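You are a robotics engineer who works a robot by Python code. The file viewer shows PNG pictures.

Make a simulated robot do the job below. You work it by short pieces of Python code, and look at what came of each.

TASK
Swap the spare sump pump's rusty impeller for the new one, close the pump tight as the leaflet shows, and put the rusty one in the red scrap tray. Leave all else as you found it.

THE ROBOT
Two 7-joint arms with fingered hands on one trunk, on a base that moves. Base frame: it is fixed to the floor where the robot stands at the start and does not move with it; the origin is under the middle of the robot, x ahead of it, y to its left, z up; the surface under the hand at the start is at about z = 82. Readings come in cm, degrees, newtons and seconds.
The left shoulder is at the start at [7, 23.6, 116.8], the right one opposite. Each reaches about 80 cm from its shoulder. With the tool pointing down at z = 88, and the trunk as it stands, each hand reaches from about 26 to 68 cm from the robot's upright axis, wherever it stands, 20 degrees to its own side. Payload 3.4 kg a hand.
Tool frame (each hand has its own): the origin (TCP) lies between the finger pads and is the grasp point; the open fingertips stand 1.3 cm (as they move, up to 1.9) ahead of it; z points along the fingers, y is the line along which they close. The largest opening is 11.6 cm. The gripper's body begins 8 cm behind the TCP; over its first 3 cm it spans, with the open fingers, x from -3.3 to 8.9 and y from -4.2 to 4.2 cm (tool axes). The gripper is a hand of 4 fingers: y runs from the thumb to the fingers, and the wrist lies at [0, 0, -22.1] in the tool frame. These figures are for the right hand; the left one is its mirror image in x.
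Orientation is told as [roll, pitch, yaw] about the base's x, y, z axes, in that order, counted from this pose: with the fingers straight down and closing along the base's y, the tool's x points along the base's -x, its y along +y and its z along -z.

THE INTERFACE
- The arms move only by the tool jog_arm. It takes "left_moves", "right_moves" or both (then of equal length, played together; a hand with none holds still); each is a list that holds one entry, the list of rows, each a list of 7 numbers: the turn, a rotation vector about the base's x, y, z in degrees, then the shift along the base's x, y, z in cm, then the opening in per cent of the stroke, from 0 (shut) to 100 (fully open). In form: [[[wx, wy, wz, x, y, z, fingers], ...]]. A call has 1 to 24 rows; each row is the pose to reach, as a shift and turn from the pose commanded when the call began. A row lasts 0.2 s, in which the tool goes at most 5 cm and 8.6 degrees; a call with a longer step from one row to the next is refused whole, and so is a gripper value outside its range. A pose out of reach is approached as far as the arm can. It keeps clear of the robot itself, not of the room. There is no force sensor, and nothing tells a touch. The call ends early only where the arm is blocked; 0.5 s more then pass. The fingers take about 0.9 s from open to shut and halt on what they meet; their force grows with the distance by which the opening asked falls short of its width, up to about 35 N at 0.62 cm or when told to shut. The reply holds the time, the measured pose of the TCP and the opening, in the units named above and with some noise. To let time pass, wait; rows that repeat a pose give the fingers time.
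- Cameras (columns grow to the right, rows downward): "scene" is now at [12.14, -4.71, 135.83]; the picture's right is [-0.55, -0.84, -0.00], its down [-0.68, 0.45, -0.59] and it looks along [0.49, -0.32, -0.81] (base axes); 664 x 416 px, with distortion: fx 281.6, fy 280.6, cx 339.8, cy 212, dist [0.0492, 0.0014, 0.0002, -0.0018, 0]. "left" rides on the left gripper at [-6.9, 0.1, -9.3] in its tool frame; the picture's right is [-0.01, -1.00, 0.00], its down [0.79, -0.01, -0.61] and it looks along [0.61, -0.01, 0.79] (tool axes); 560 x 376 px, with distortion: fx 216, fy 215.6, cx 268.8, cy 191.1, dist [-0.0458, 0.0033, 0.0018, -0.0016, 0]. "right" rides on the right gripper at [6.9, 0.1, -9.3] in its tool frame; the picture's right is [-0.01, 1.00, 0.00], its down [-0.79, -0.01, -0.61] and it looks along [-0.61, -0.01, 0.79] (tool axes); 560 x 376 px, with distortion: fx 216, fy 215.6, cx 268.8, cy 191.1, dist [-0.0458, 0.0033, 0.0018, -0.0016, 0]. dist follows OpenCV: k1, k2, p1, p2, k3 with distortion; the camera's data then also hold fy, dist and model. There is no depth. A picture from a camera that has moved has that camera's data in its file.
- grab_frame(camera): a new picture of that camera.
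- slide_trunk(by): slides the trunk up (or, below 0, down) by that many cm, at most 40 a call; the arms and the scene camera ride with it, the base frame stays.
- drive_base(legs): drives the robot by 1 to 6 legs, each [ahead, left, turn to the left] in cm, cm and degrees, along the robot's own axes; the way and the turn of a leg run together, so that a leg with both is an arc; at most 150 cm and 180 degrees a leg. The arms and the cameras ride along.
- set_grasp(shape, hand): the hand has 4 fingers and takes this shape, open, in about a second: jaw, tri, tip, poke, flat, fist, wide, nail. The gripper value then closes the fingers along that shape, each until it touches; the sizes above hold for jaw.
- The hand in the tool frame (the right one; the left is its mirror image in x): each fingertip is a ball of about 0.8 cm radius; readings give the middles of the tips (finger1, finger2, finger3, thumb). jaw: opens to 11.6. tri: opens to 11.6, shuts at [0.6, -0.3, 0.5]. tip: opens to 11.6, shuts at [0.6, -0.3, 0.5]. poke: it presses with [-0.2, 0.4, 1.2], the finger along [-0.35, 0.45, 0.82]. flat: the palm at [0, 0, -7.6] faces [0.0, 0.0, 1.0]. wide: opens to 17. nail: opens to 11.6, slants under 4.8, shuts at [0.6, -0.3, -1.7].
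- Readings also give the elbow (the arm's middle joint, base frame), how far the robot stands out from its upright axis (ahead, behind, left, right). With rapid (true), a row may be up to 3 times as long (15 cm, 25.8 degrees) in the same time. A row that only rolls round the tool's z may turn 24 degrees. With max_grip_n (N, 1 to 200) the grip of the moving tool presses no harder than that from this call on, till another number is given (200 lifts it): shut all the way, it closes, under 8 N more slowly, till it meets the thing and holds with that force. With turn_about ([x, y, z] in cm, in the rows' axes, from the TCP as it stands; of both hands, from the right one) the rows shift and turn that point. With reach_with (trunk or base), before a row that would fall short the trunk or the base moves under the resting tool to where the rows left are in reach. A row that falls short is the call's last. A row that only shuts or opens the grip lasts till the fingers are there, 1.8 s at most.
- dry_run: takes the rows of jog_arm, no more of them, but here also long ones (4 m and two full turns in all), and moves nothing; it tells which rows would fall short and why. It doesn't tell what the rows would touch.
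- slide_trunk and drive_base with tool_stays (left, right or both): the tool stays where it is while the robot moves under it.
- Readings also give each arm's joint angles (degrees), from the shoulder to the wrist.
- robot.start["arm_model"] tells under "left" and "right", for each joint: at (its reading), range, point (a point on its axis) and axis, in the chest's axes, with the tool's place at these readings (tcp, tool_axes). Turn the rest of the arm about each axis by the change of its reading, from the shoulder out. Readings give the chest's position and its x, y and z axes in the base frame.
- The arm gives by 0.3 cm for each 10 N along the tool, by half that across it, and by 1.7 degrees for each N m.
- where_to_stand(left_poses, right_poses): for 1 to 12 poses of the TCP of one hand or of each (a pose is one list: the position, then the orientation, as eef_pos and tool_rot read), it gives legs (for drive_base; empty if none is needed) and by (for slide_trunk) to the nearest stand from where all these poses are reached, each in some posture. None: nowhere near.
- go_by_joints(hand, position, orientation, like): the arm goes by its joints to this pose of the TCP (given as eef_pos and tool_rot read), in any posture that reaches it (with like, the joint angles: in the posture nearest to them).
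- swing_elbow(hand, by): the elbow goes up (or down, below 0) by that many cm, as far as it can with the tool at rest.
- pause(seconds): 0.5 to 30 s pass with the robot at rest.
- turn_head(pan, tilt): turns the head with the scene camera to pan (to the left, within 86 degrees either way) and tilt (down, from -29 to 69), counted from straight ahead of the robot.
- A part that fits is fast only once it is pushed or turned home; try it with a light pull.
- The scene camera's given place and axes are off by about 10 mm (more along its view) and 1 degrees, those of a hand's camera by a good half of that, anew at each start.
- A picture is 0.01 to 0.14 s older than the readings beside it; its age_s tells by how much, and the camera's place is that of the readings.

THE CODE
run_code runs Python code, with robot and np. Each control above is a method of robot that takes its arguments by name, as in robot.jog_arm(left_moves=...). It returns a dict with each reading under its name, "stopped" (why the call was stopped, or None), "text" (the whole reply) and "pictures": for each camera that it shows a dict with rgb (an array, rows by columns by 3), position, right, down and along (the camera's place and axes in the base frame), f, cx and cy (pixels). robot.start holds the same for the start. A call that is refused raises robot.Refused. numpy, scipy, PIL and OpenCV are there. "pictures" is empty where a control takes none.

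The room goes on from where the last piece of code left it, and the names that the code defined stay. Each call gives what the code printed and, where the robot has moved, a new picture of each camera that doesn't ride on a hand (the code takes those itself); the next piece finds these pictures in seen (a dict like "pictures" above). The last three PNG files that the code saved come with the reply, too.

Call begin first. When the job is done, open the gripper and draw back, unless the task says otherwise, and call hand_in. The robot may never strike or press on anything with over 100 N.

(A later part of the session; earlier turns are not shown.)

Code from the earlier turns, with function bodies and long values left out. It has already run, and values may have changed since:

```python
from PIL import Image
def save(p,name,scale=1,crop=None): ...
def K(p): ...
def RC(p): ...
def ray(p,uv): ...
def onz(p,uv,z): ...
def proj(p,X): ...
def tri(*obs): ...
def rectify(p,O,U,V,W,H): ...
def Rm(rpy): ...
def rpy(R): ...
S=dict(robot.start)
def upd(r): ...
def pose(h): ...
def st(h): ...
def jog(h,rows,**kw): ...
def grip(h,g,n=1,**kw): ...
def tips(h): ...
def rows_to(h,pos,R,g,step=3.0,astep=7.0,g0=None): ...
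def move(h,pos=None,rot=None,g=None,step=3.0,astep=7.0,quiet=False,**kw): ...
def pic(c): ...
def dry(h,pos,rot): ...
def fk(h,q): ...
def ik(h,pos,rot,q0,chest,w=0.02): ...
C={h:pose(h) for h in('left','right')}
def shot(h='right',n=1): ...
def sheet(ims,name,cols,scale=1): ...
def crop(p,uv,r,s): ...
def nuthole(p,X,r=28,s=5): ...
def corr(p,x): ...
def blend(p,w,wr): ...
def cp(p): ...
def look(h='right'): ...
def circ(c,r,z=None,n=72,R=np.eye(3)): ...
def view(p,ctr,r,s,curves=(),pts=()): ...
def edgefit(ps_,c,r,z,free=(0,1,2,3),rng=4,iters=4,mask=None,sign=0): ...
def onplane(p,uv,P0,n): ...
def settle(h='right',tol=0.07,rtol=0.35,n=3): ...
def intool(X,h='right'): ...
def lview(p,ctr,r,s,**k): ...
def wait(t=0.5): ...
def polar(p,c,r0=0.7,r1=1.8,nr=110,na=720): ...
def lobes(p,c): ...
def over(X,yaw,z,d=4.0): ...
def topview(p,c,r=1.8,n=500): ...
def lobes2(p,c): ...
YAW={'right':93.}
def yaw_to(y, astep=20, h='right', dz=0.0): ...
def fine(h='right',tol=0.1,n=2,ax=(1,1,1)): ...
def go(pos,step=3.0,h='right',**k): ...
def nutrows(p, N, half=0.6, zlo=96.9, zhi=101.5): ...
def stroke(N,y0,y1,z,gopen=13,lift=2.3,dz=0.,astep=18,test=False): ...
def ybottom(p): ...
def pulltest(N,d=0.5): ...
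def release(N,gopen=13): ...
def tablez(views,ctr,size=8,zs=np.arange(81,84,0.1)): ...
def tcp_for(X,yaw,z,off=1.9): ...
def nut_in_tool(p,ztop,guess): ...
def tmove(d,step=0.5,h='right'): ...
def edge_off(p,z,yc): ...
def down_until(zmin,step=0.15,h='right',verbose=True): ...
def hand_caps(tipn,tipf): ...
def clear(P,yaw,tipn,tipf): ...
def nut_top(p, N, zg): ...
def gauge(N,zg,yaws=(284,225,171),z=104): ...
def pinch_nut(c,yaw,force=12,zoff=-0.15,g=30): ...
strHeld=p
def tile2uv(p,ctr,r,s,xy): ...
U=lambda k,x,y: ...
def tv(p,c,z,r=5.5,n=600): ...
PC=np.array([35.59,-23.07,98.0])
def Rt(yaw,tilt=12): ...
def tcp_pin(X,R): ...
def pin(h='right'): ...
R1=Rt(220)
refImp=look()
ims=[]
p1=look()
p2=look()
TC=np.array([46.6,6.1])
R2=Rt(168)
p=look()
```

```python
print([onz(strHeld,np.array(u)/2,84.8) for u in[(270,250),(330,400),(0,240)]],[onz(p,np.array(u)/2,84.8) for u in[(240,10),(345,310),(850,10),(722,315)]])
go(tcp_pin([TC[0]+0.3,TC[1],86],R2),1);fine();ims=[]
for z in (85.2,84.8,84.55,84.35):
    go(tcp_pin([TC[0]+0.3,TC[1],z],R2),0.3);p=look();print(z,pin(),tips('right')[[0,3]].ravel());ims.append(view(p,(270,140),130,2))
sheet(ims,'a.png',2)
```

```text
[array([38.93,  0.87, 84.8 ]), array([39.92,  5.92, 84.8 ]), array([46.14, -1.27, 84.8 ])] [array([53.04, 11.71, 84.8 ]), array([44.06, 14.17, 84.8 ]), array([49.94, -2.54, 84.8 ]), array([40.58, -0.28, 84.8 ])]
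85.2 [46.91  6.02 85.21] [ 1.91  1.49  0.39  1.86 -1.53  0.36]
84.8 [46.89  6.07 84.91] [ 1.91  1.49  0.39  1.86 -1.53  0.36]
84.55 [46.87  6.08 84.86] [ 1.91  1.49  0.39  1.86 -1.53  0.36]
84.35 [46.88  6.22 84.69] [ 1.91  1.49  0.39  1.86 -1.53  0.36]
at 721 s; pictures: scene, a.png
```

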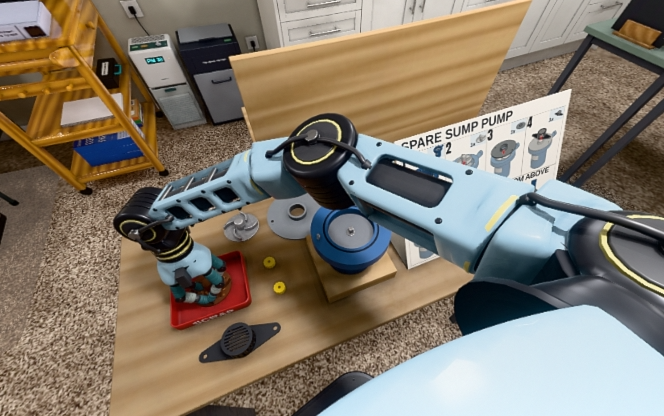

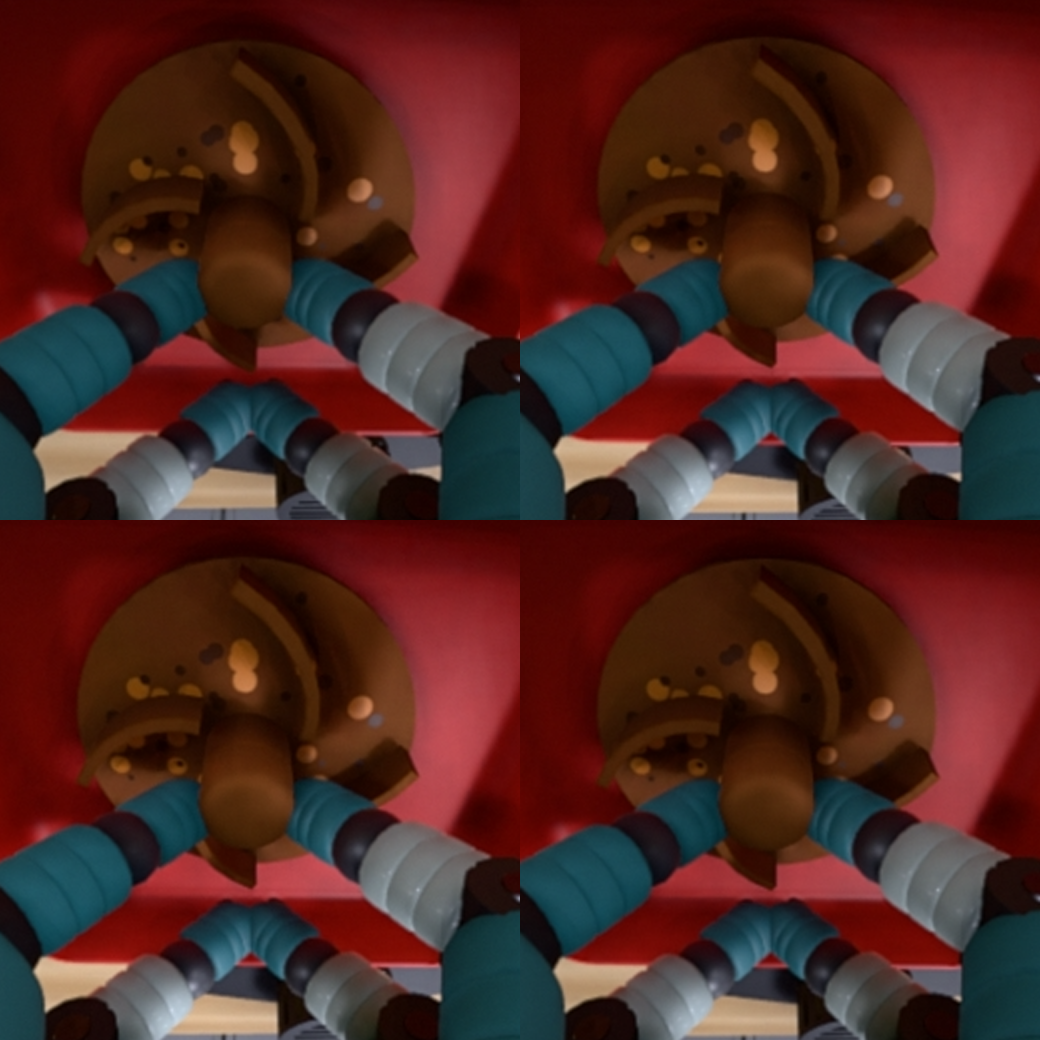

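```python
go(tcp_pin([TC[0]+0.3,TC[1],84.7],R2),0.3);grip('right',28);wait()
go(C['right'][0]+[0,0,3],0.8);pT=look();go(C['right'][0]+[0,0,14],3)
move('right',[38,-12,104],[0,0,168],quiet=True);go([PC[0],PC[1],104]);grip('right',70);go([PC[0],PC[1],100],1)
Vsh=[]
for y in (168,123,78,33):
    yaw_to(y);Vsh.append(look())
Vsh.append(over(PC,78,100,5.0))
Vsh.append(over(PC,168,100,5.0));YAW['right']=168.
sheet([view(q,[PC[0],PC[1],95.3],30,10) for q in Vsh],'a.png',3);save(pT,'b.png',1.5)
```

```text
at 744 s; pictures: scene, a.png, b.png
```

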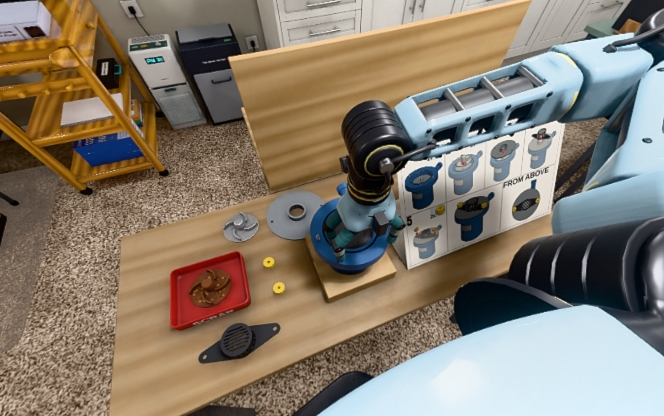

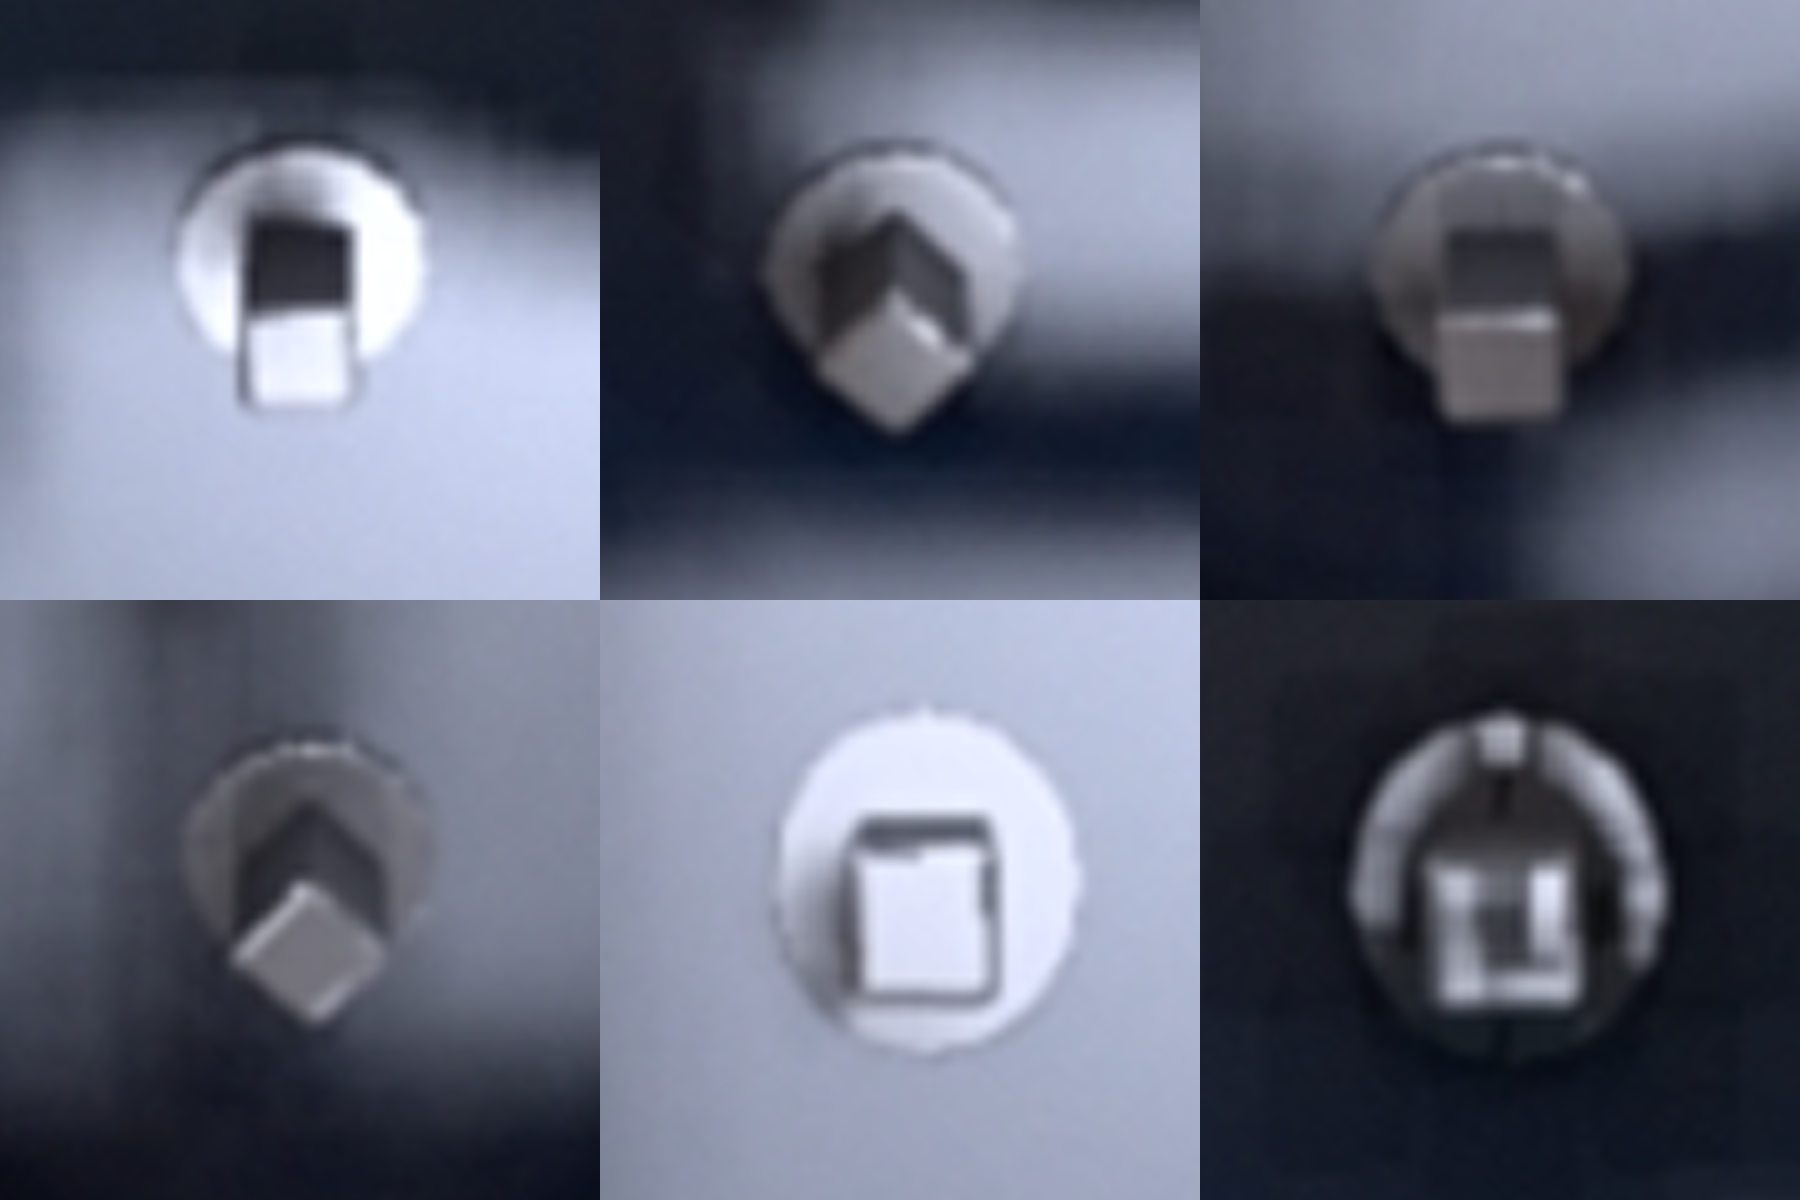

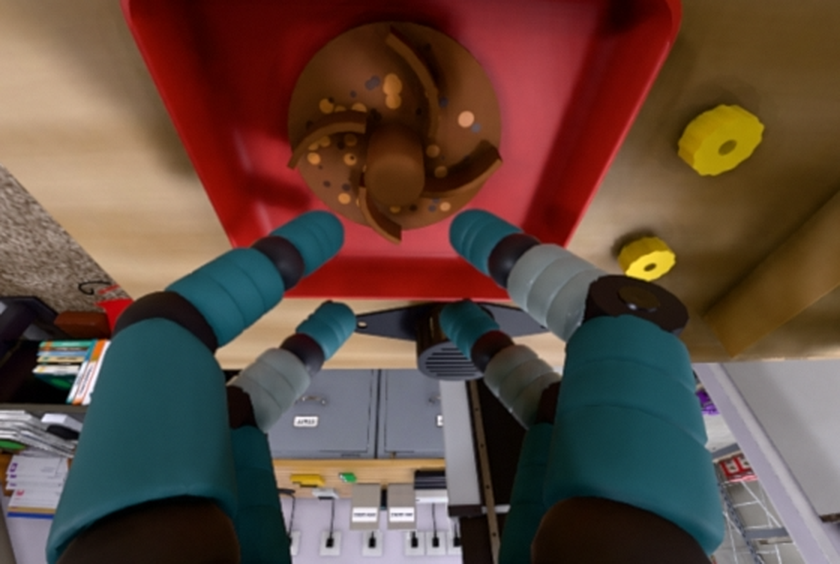

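```python
c3=[PC[0],PC[1],95.3]
U=lambda k,x,y:(Vsh[k],tile2uv(Vsh[k],c3,30,10,(x-600*(k%3),y-600*(k//3))))
SH,e=tri(U(0,299,360),U(1,897,362),U(2,1501,368),U(3,308,953),U(4,922,924),U(5,1506,935));print('shaft top',SH,e)
print('shoulder',edgefit(Vsh,PC,0.9,94.6,rng=3))
print('cavity',edgefit(Vsh,PC,4.67,96.48,rng=3))
print([onz(*U(1,*u),SH[2]) for u in [(897,288),(975,358),(897,438),(818,368)]])
go([36,-18,104],2);grip('right',70)
IN=np.array([58.4,-5.6,85.3])
dry('right',[IN[0],IN[1],92],[0,0,168]);dry('right',[IN[0],IN[1],85],[0,0,168])
print(S['chest position'])
```

```text
shaft top [ 35.54 -23.05  96.15] [0.04, 0.04, 0.07, 0.02, 0.09, 0.07]
shoulder (array([ 35.56, -23.06,  94.8 ,   0.88]), 429, 0.03451316412437)
cavity (array([ 35.56, -23.03,  96.46,   4.7 ]), 453, 0.028115926789056722)
[array([ 35.87, -23.5 ,  96.15]), array([ 35.17, -23.34,  96.15]), array([ 35.28, -22.55,  96.15]), array([ 36.  , -22.73,  96.15])]
[np.float64(58.4), np.float64(-5.6), 92] [0, 0, 168] every row is in reach
right fingertips at the last pose, as now bent (base frame): [[59.3, -10.7, 91.4], [55.5, -10.0, 91.4], [57.6, -0.5, 91.4], [61.3, -1.2, 91.5]]
[np.float64(58.4), np.float64(-5.6), 85] [0, 0, 168] every row is in reach
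right fingertips at the last pose, as now bent (base frame): [[59.3, -10.7, 84.4], [55.5, -10.0, 84.4], [57.6, -0.5, 84.4], [61.3, -1.2, 84.5]]
[0.21, 0.07, 124.41]
at 746 s; pictures: scene
```

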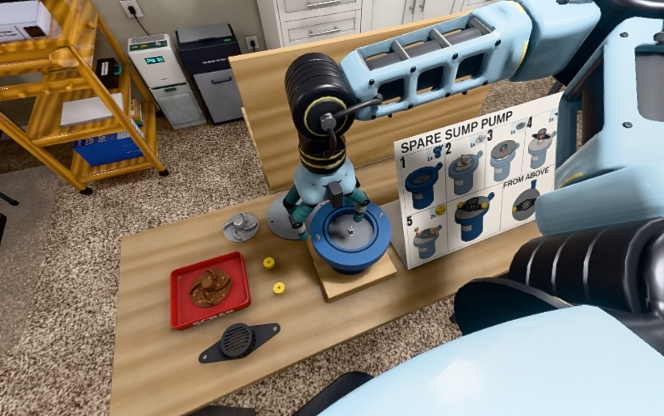

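```python
PC=np.array([35.56,-23.05,98.0])
go([50,-9,103],3);yaw_to(20);go([IN[0],IN[1],96],3);go([IN[0],IN[1],89.5],1.5);st('right');print(S['right_elbow'])
Vn=[]
for y in (20,95,185,275):
    yaw_to(y);Vn.append(look())
print('disc',edgefit(Vn,IN,4.3,82.4,rng=6));print('hub',edgefit(Vn,IN,1.07,84.9,rng=5))
cI=[IN[0],IN[1],83.5]
sheet([view(q,cI,80,5.4) for q in Vn],'a.png',2)
```

```text
right pos [58.33, -5.41, 89.47] rot [-0.1, 0.1, 20.0] gap 8.01 j [90.1, 0.9, -123.2, 45.4, -65.5, 67.0, 109.5]
[34.45, -21.38, 122.43]
disc (array([58.61, -5.57, 82.51,  4.27]), 335, 0.04413763467974707)
hub (array([58.6 , -5.56, 85.03,  1.03]), 289, 0.03844823457281188)
at 761 s; pictures: scene, a.png
```

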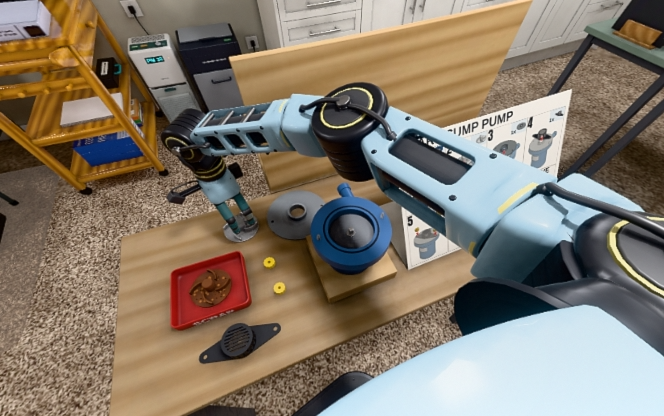

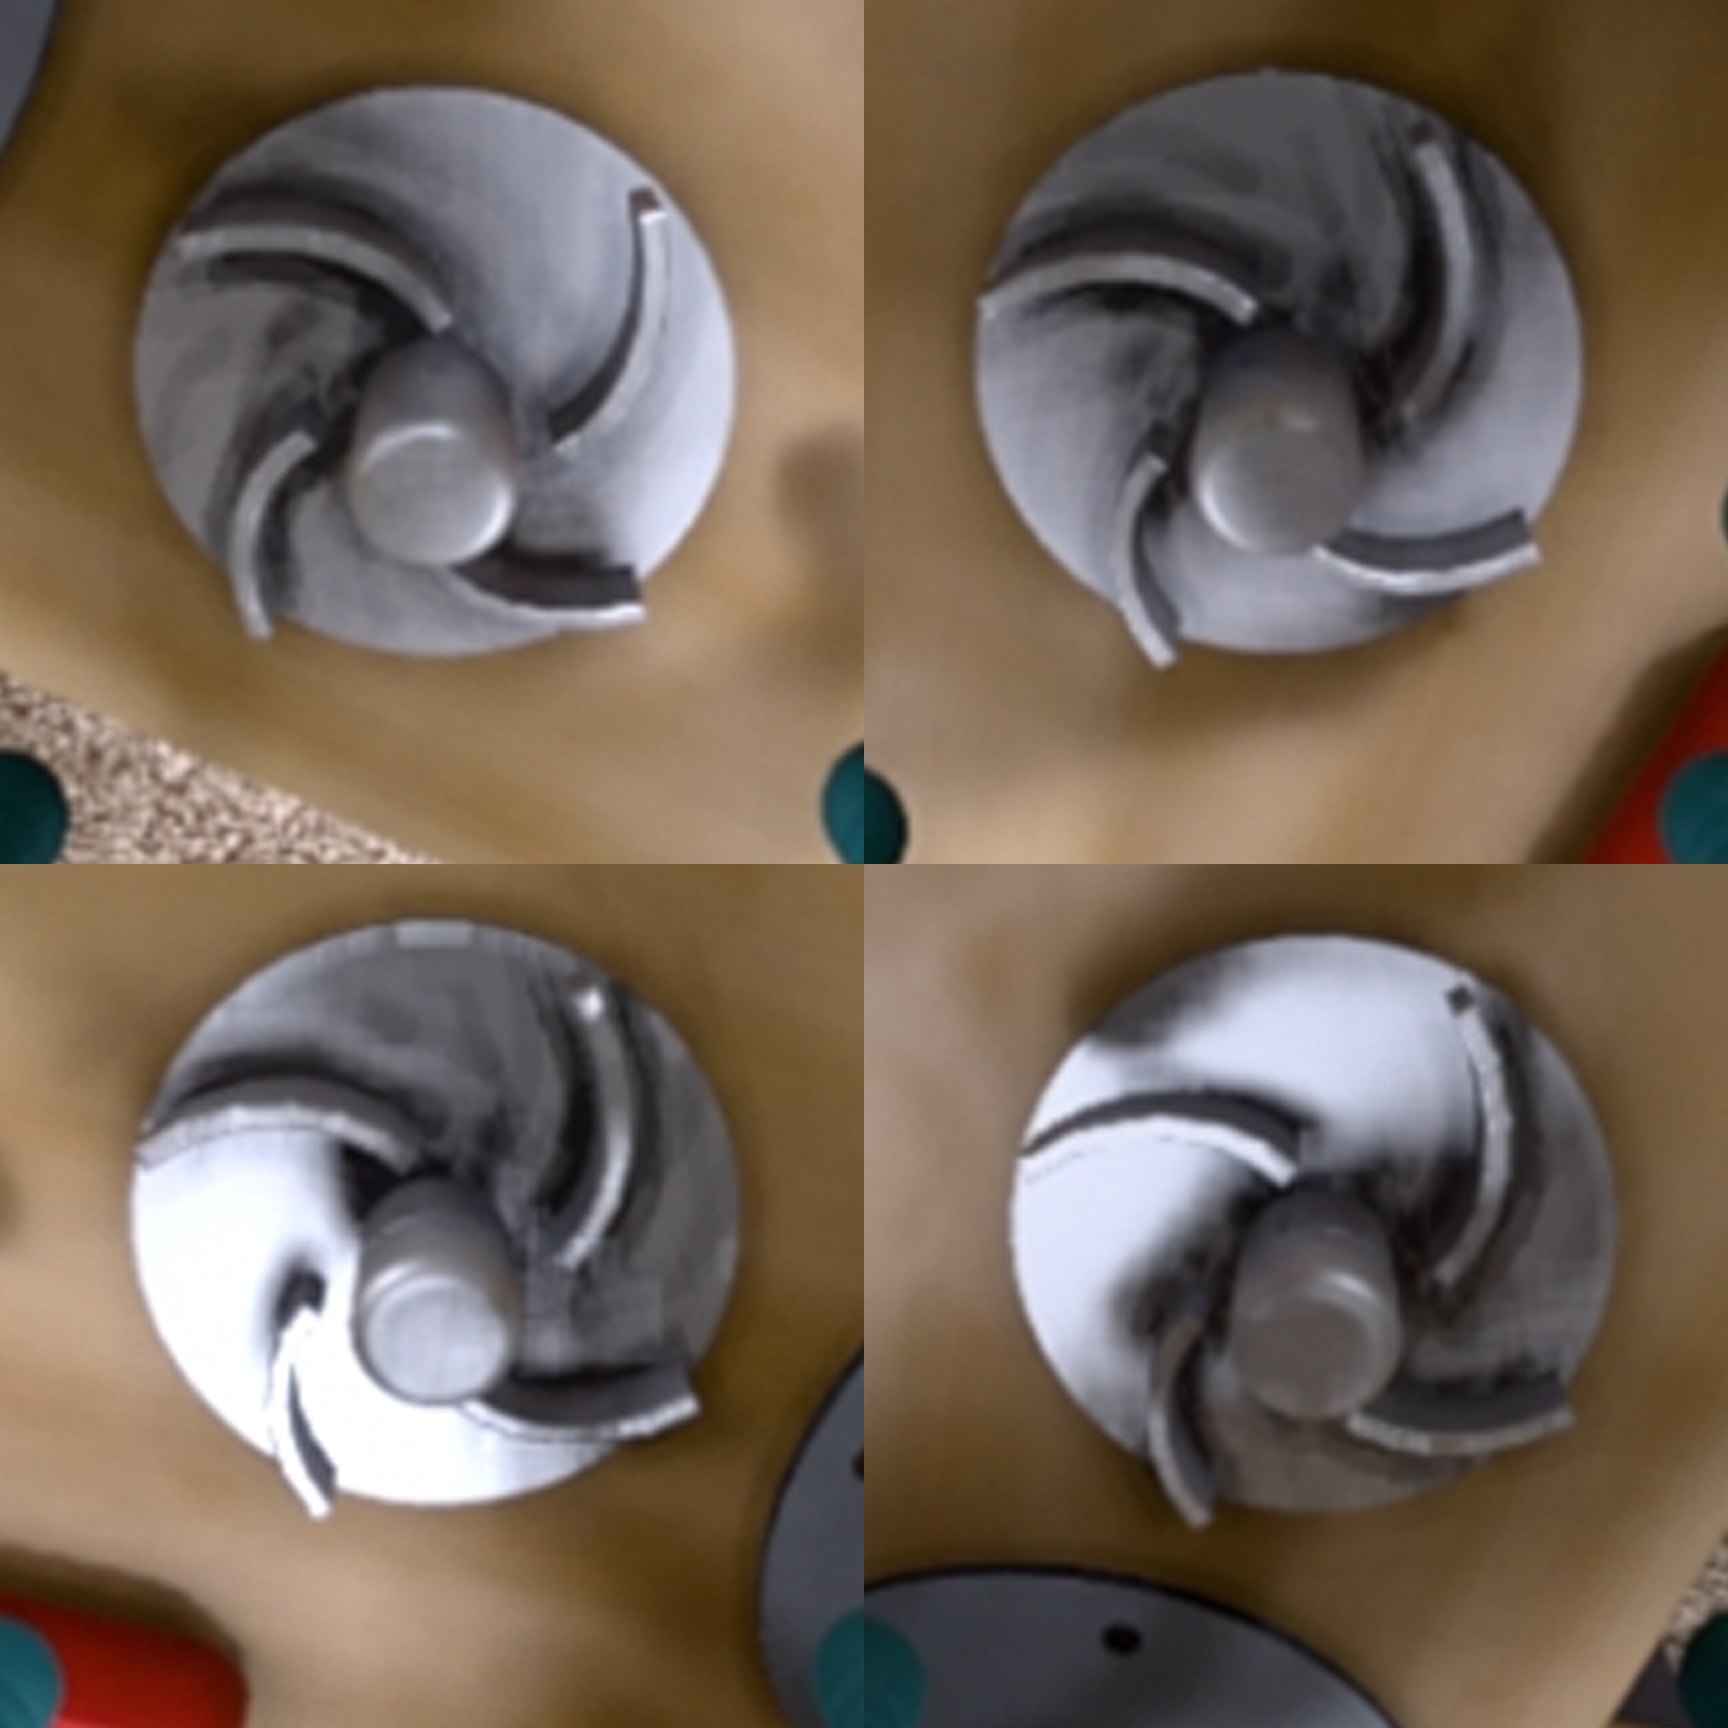

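```python
U=lambda k,x,y:(Vn[k],tile2uv(Vn[k],cI,80,5.4,(x-864*(k%2),y-864*(k//2))))
IN=np.array([58.6,-5.57,85.05]);A=[]
for o in ([U(0,178,249),U(1,1426,148),U(2,695,1408),U(3,1200,1524)],[U(0,651,213),U(1,1537,553),U(2,322,1515),U(3,1023,1170)],[U(0,644,613),U(1,1166,663),U(2,141,1158),U(3,1464,1012)],[U(0,262,636),U(1,984,310),U(2,585,992),U(3,1572,1414)]):
    X,e=tri(*o);a=np.degrees(np.arctan2(X[1]-IN[1],X[0]-IN[0]));A.append(a%90);print(X,e,'r',np.linalg.norm(X[:2]-IN[:2]).round(2),'ang',a.round(1))
print(np.mean(A))
VA=np.mean(A)
for y in (VA-2.2,VA-2.2+90):
    R=Rt(y);dry('right',tcp_pin([IN[0],IN[1],84.35],R),rpy(R))
```

```text
[57.11 -9.36 83.76] [0.09, 0.05, 0.08, 0.06] r 4.07 ang -111.4
[54.8  -4.08 83.64] [0.08, 0.04, 0.08, 0.05] r 4.09 ang 158.6
[60.09 -1.78 83.66] [0.1, 0.02, 0.09, 0.05] r 4.07 ang 68.5
[62.41 -7.05 83.68] [0.09, 0.01, 0.09, 0.09] r 4.08 ang -21.2
68.6267143007235
[59.31 -3.95 85.16] [  0.   -12.    66.43] right hand would fall short: row 1 (row 1: joint 7 at its end (1 is at the shoulder); short by 3.8 cm and 119.0 degrees; another posture of the arm reaches the last pose; with reach_with the robot looks for a place from which the rows are in reach)
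right fingertips at the last pose, as now bent (base frame): [[54.2, -3.6, 84.2], [55.6, -0.1, 85.0], [64.5, -4.0, 85.0], [63.1, -7.5, 84.3]]
[56.98 -4.86 85.16] [  0.   -12.   156.43] right hand would fall short: row 1 (row 1: the arm is stretched; short by 2.3 cm and 59.0 degrees; the last pose is in reach with the trunk moved by -5.0 cm; with reach_with the robot looks for a place from which the rows are in reach)
right fingertips at the last pose, as now bent (base frame): [[56.7, -9.9, 84.2], [53.2, -8.5, 85.0], [57.1, 0.4, 85.0], [60.6, -1.0, 84.3]]
at 761 s; pictures: scene
```

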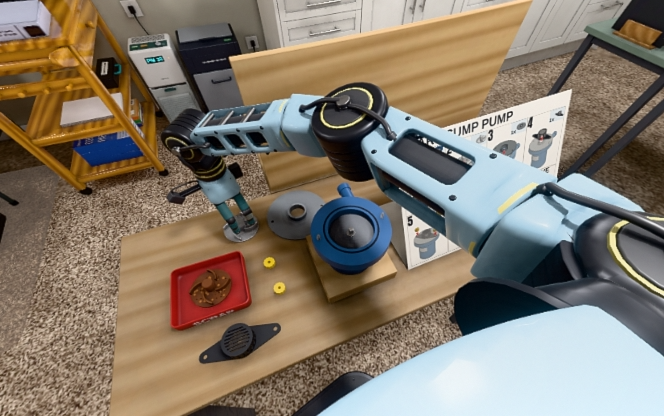

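```python
yN=VA-2.2
yaw_to(yN);grip('right',28);R3=Rt(yN)
move('right',tcp_pin([IN[0],IN[1],87.5],R3),R3);fine()
go(tcp_pin([IN[0],IN[1],84.45],R3),0.6);fine();p2=look();print(pin())
x=edgefit([p2],IN,4.27,82.5,free=(0,1),rng=5);print(x,p2['tR'].T@(np.r_[x[0][:2],84.45]-p2['tp']))
x2=edgefit([p2],IN,1.05,85.03,free=(0,1),rng=4);print(x2,p2['tR'].T@(np.r_[x2[0][:2],84.45]-p2['tp']))
sheet([view(q,(270,160),130,3.4,[circ(x[0][:3],4.27),circ(x2[0][:3],1.05)]) for q in(p2,)]+[view(refImp,(270,160),130,3.4)],'a.png',2)
```

```text
right pos [59.39, -3.9, 88.21] rot [-0.1, -11.8, 66.4] gap 3.26 j [86.9, 8.2, -116.2, 52.2, -69.7, 56.6, 62.7]
[58.65 -5.6  84.4 ]
(array([58.57, -5.6 , 82.5 ,  4.27]), 69, 0.009638521311530646) [1.92 0.07 0.36]
(array([58.54, -5.63, 85.03,  1.05]), 61, 0.028777346411174687) [1.95 0.09 0.36]
at 772 s; pictures: scene, a.png
```

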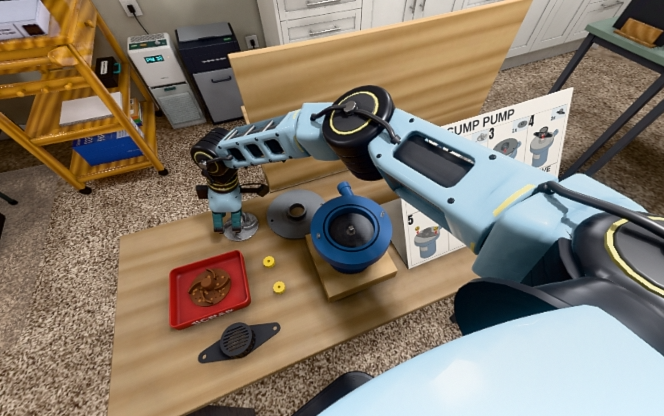

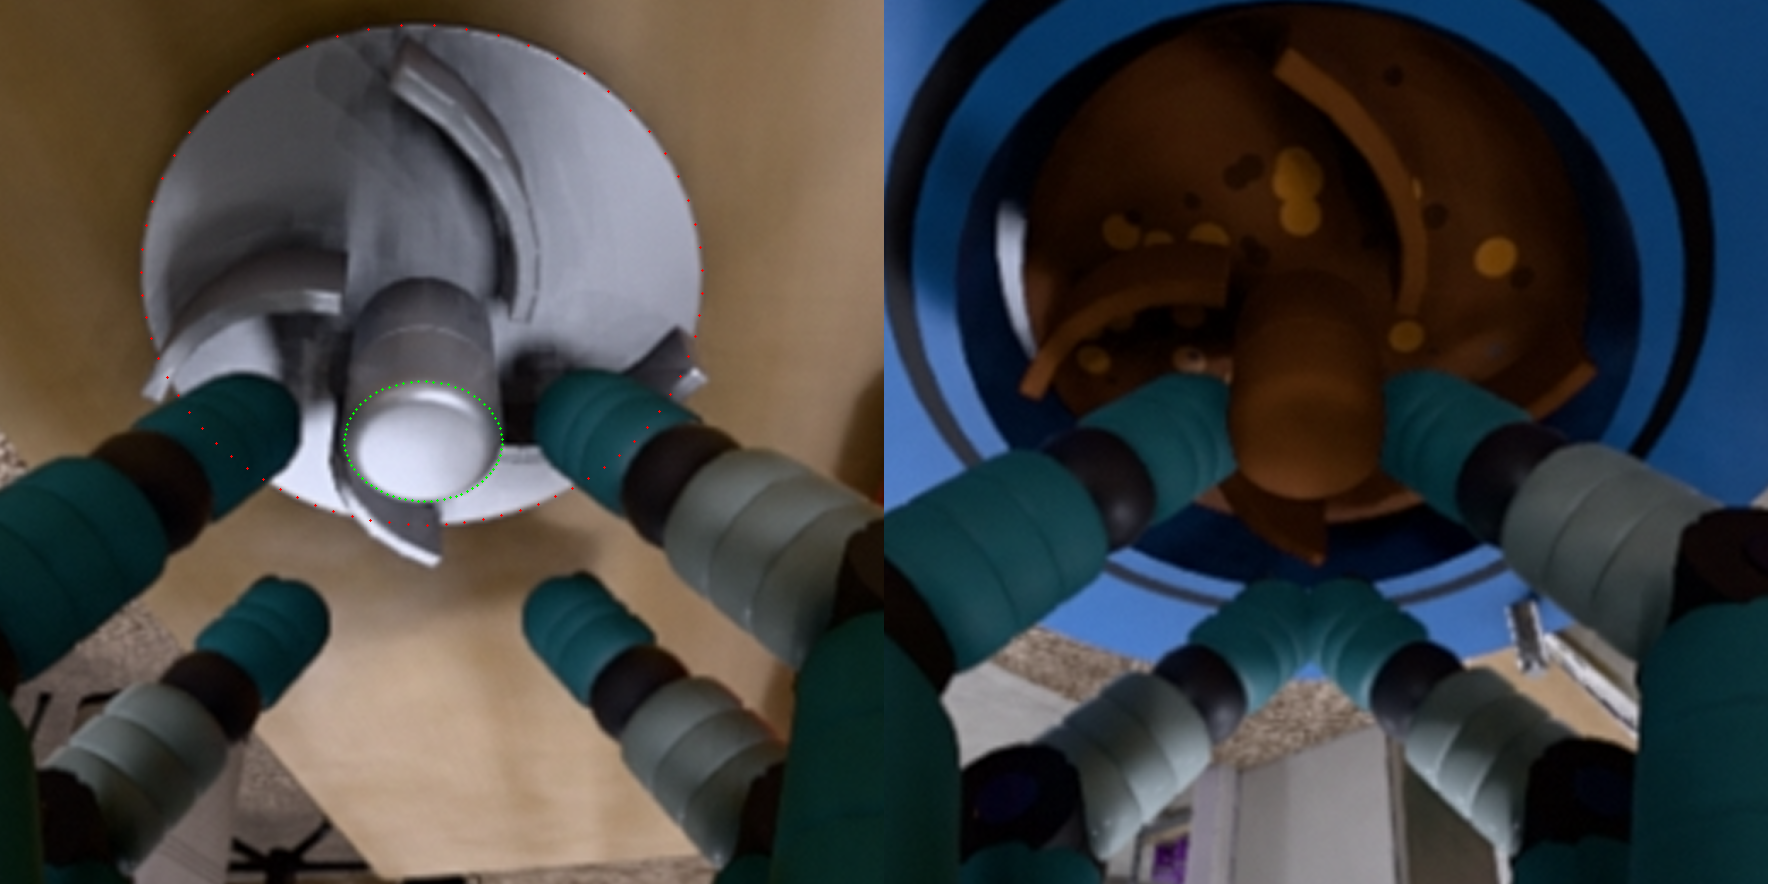

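```python
tmove([0.0,0.04,0]);grip('right',0,max_grip_n=20);wait();print(tips('right'),S['right_finger_gap'])
n0=look()
go(C['right'][0]+[0,0,1.5],0.4);n1=look()
go(tcp_pin([IN[0]-1,IN[1],92],R3),1.5);go(tcp_pin([50,-8,104],R3),2.5)
for y in (120,170,220):
    R=Rt(y);move('right',tcp_pin([50-(y-66)/154*8,-8-(y-66)/154*7,104],R),R,quiet=True)
YAW['right']=220.
go(tcp_pin([PC[0],PC[1],104],R1),2);go(tcp_pin([PC[0],PC[1],100],R1),1);fine();n2=look();print(pin(),S['right_elbow']);st('right')
sheet([view(q,(270,160),150,2.8) for q in(n0,n1,n2)],'a.png',2)
```

```text
[[ 1.93  1.58  0.39]
 [-1.87  0.54  0.4 ]
 [-1.94 -0.44  0.42]
 [ 1.93 -1.58  0.32]] 1.37
[ 35.55 -23.03 100.02] [21.6, -46.51, 127.48]
right pos [34.2, -24.17, 100.83] rot [-0.1, -12.2, -139.8] gap 1.25 j [107.6, 62.6, -111.7, 127.6, -82.5, 91.5, -67.2]
at 793 s; pictures: scene, a.png
```

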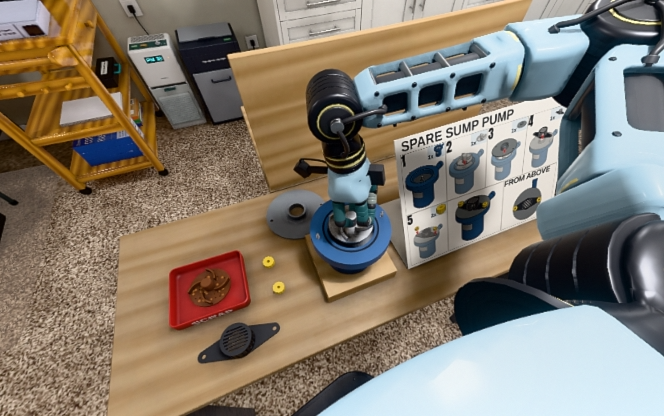

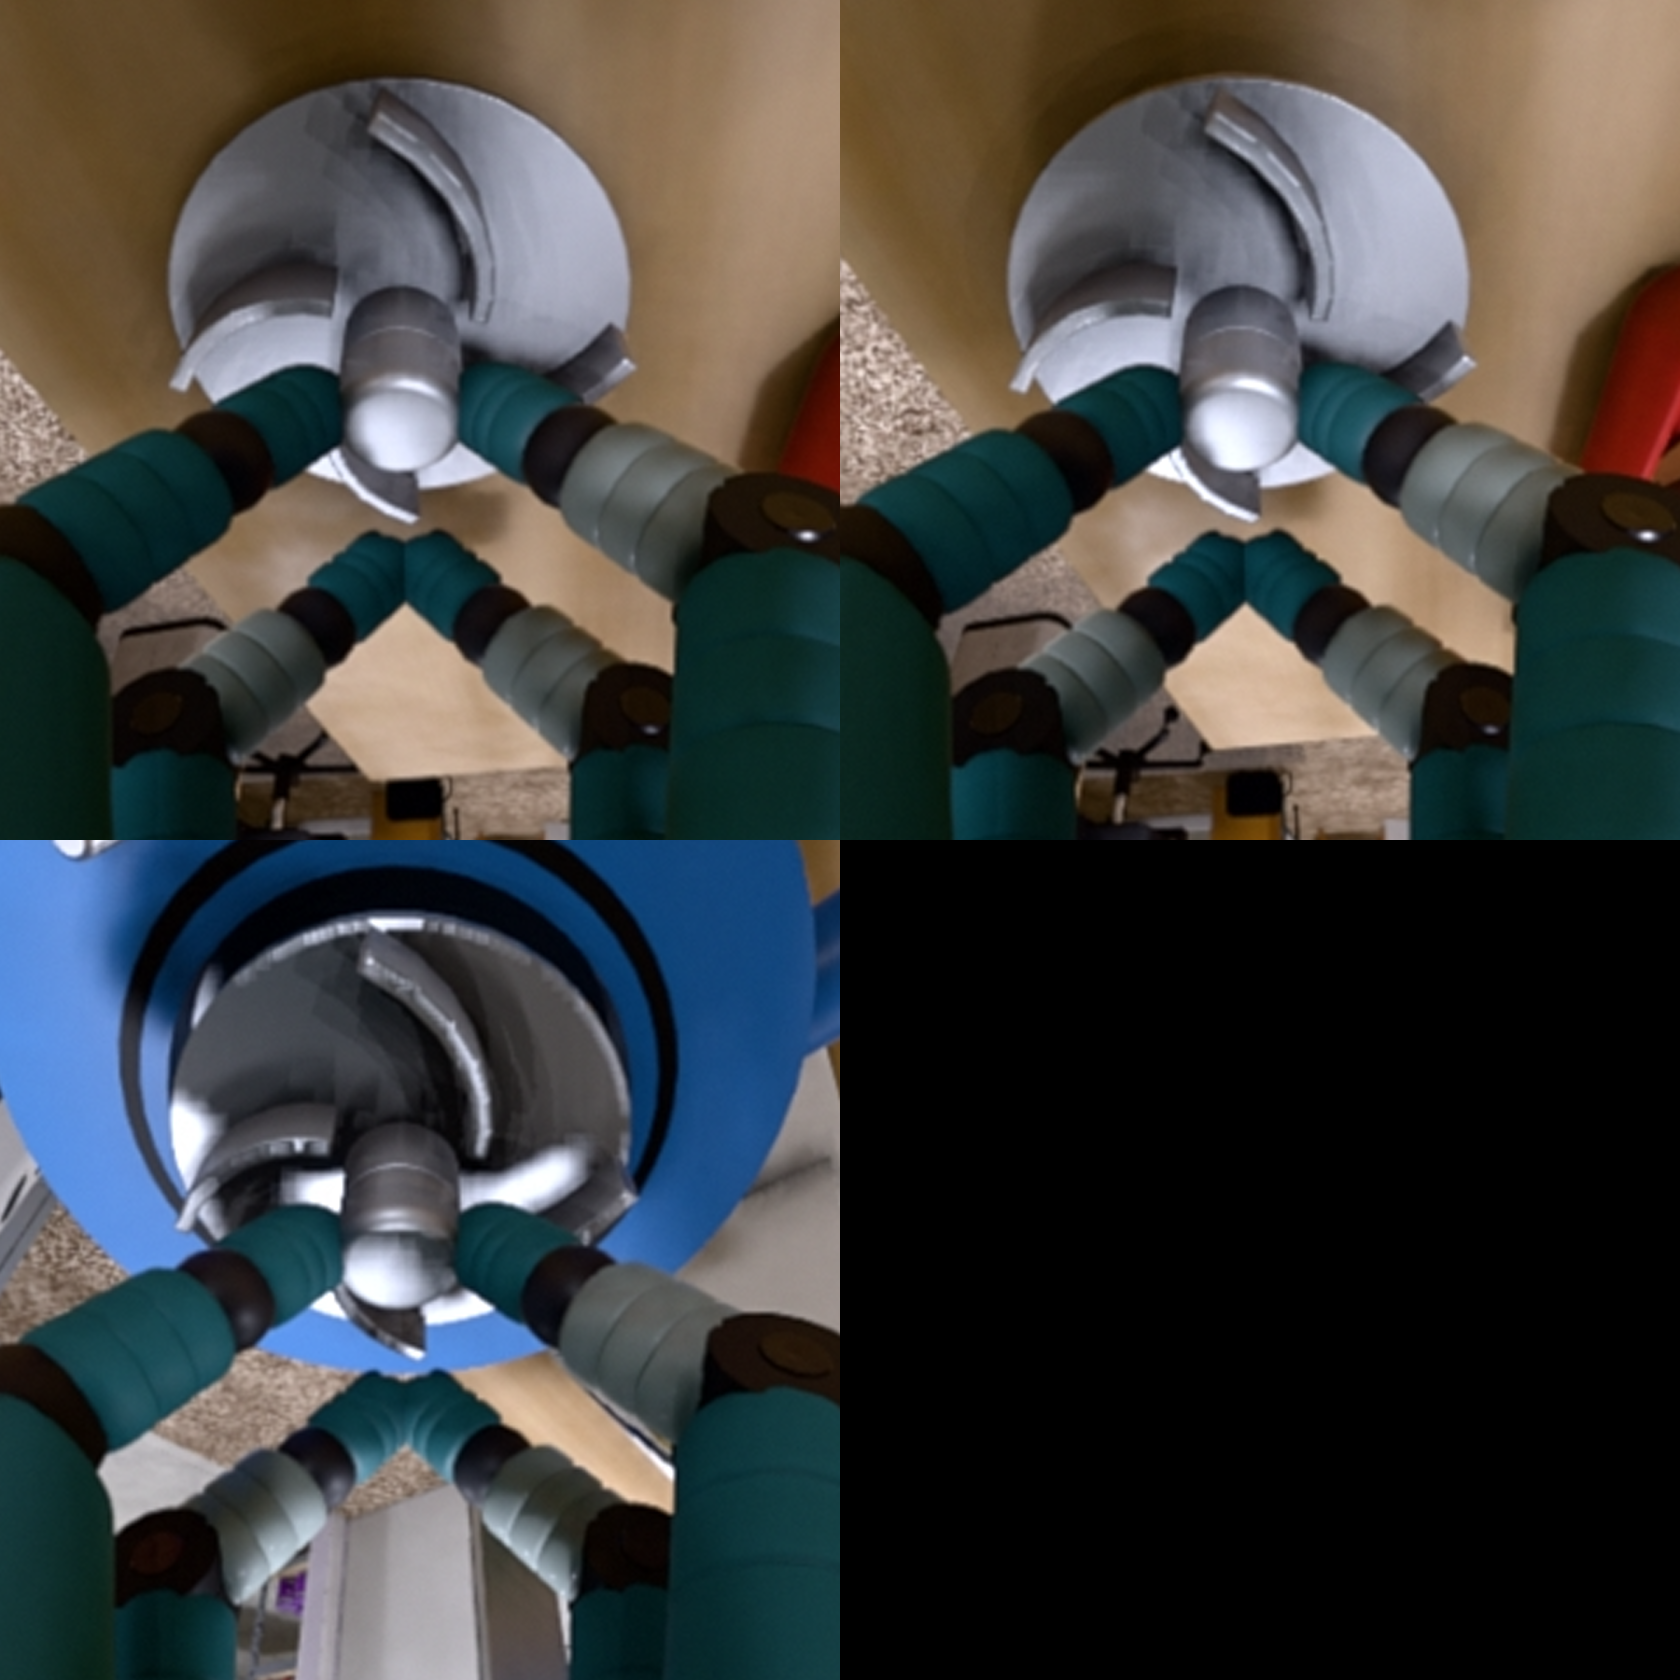

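```python
go(tcp_pin([PC[0],PC[1],98.9],R1),0.5);fine();n3=look();print(pin())
Image.fromarray(view(n3,(262,150),110,7)).save('a.png')
Image.fromarray(view(refImp,(262,150),110,7)).save('b.png')
```

```text
[ 35.51 -23.08  98.81]
at 797 s; pictures: scene, a.png, b.png
```

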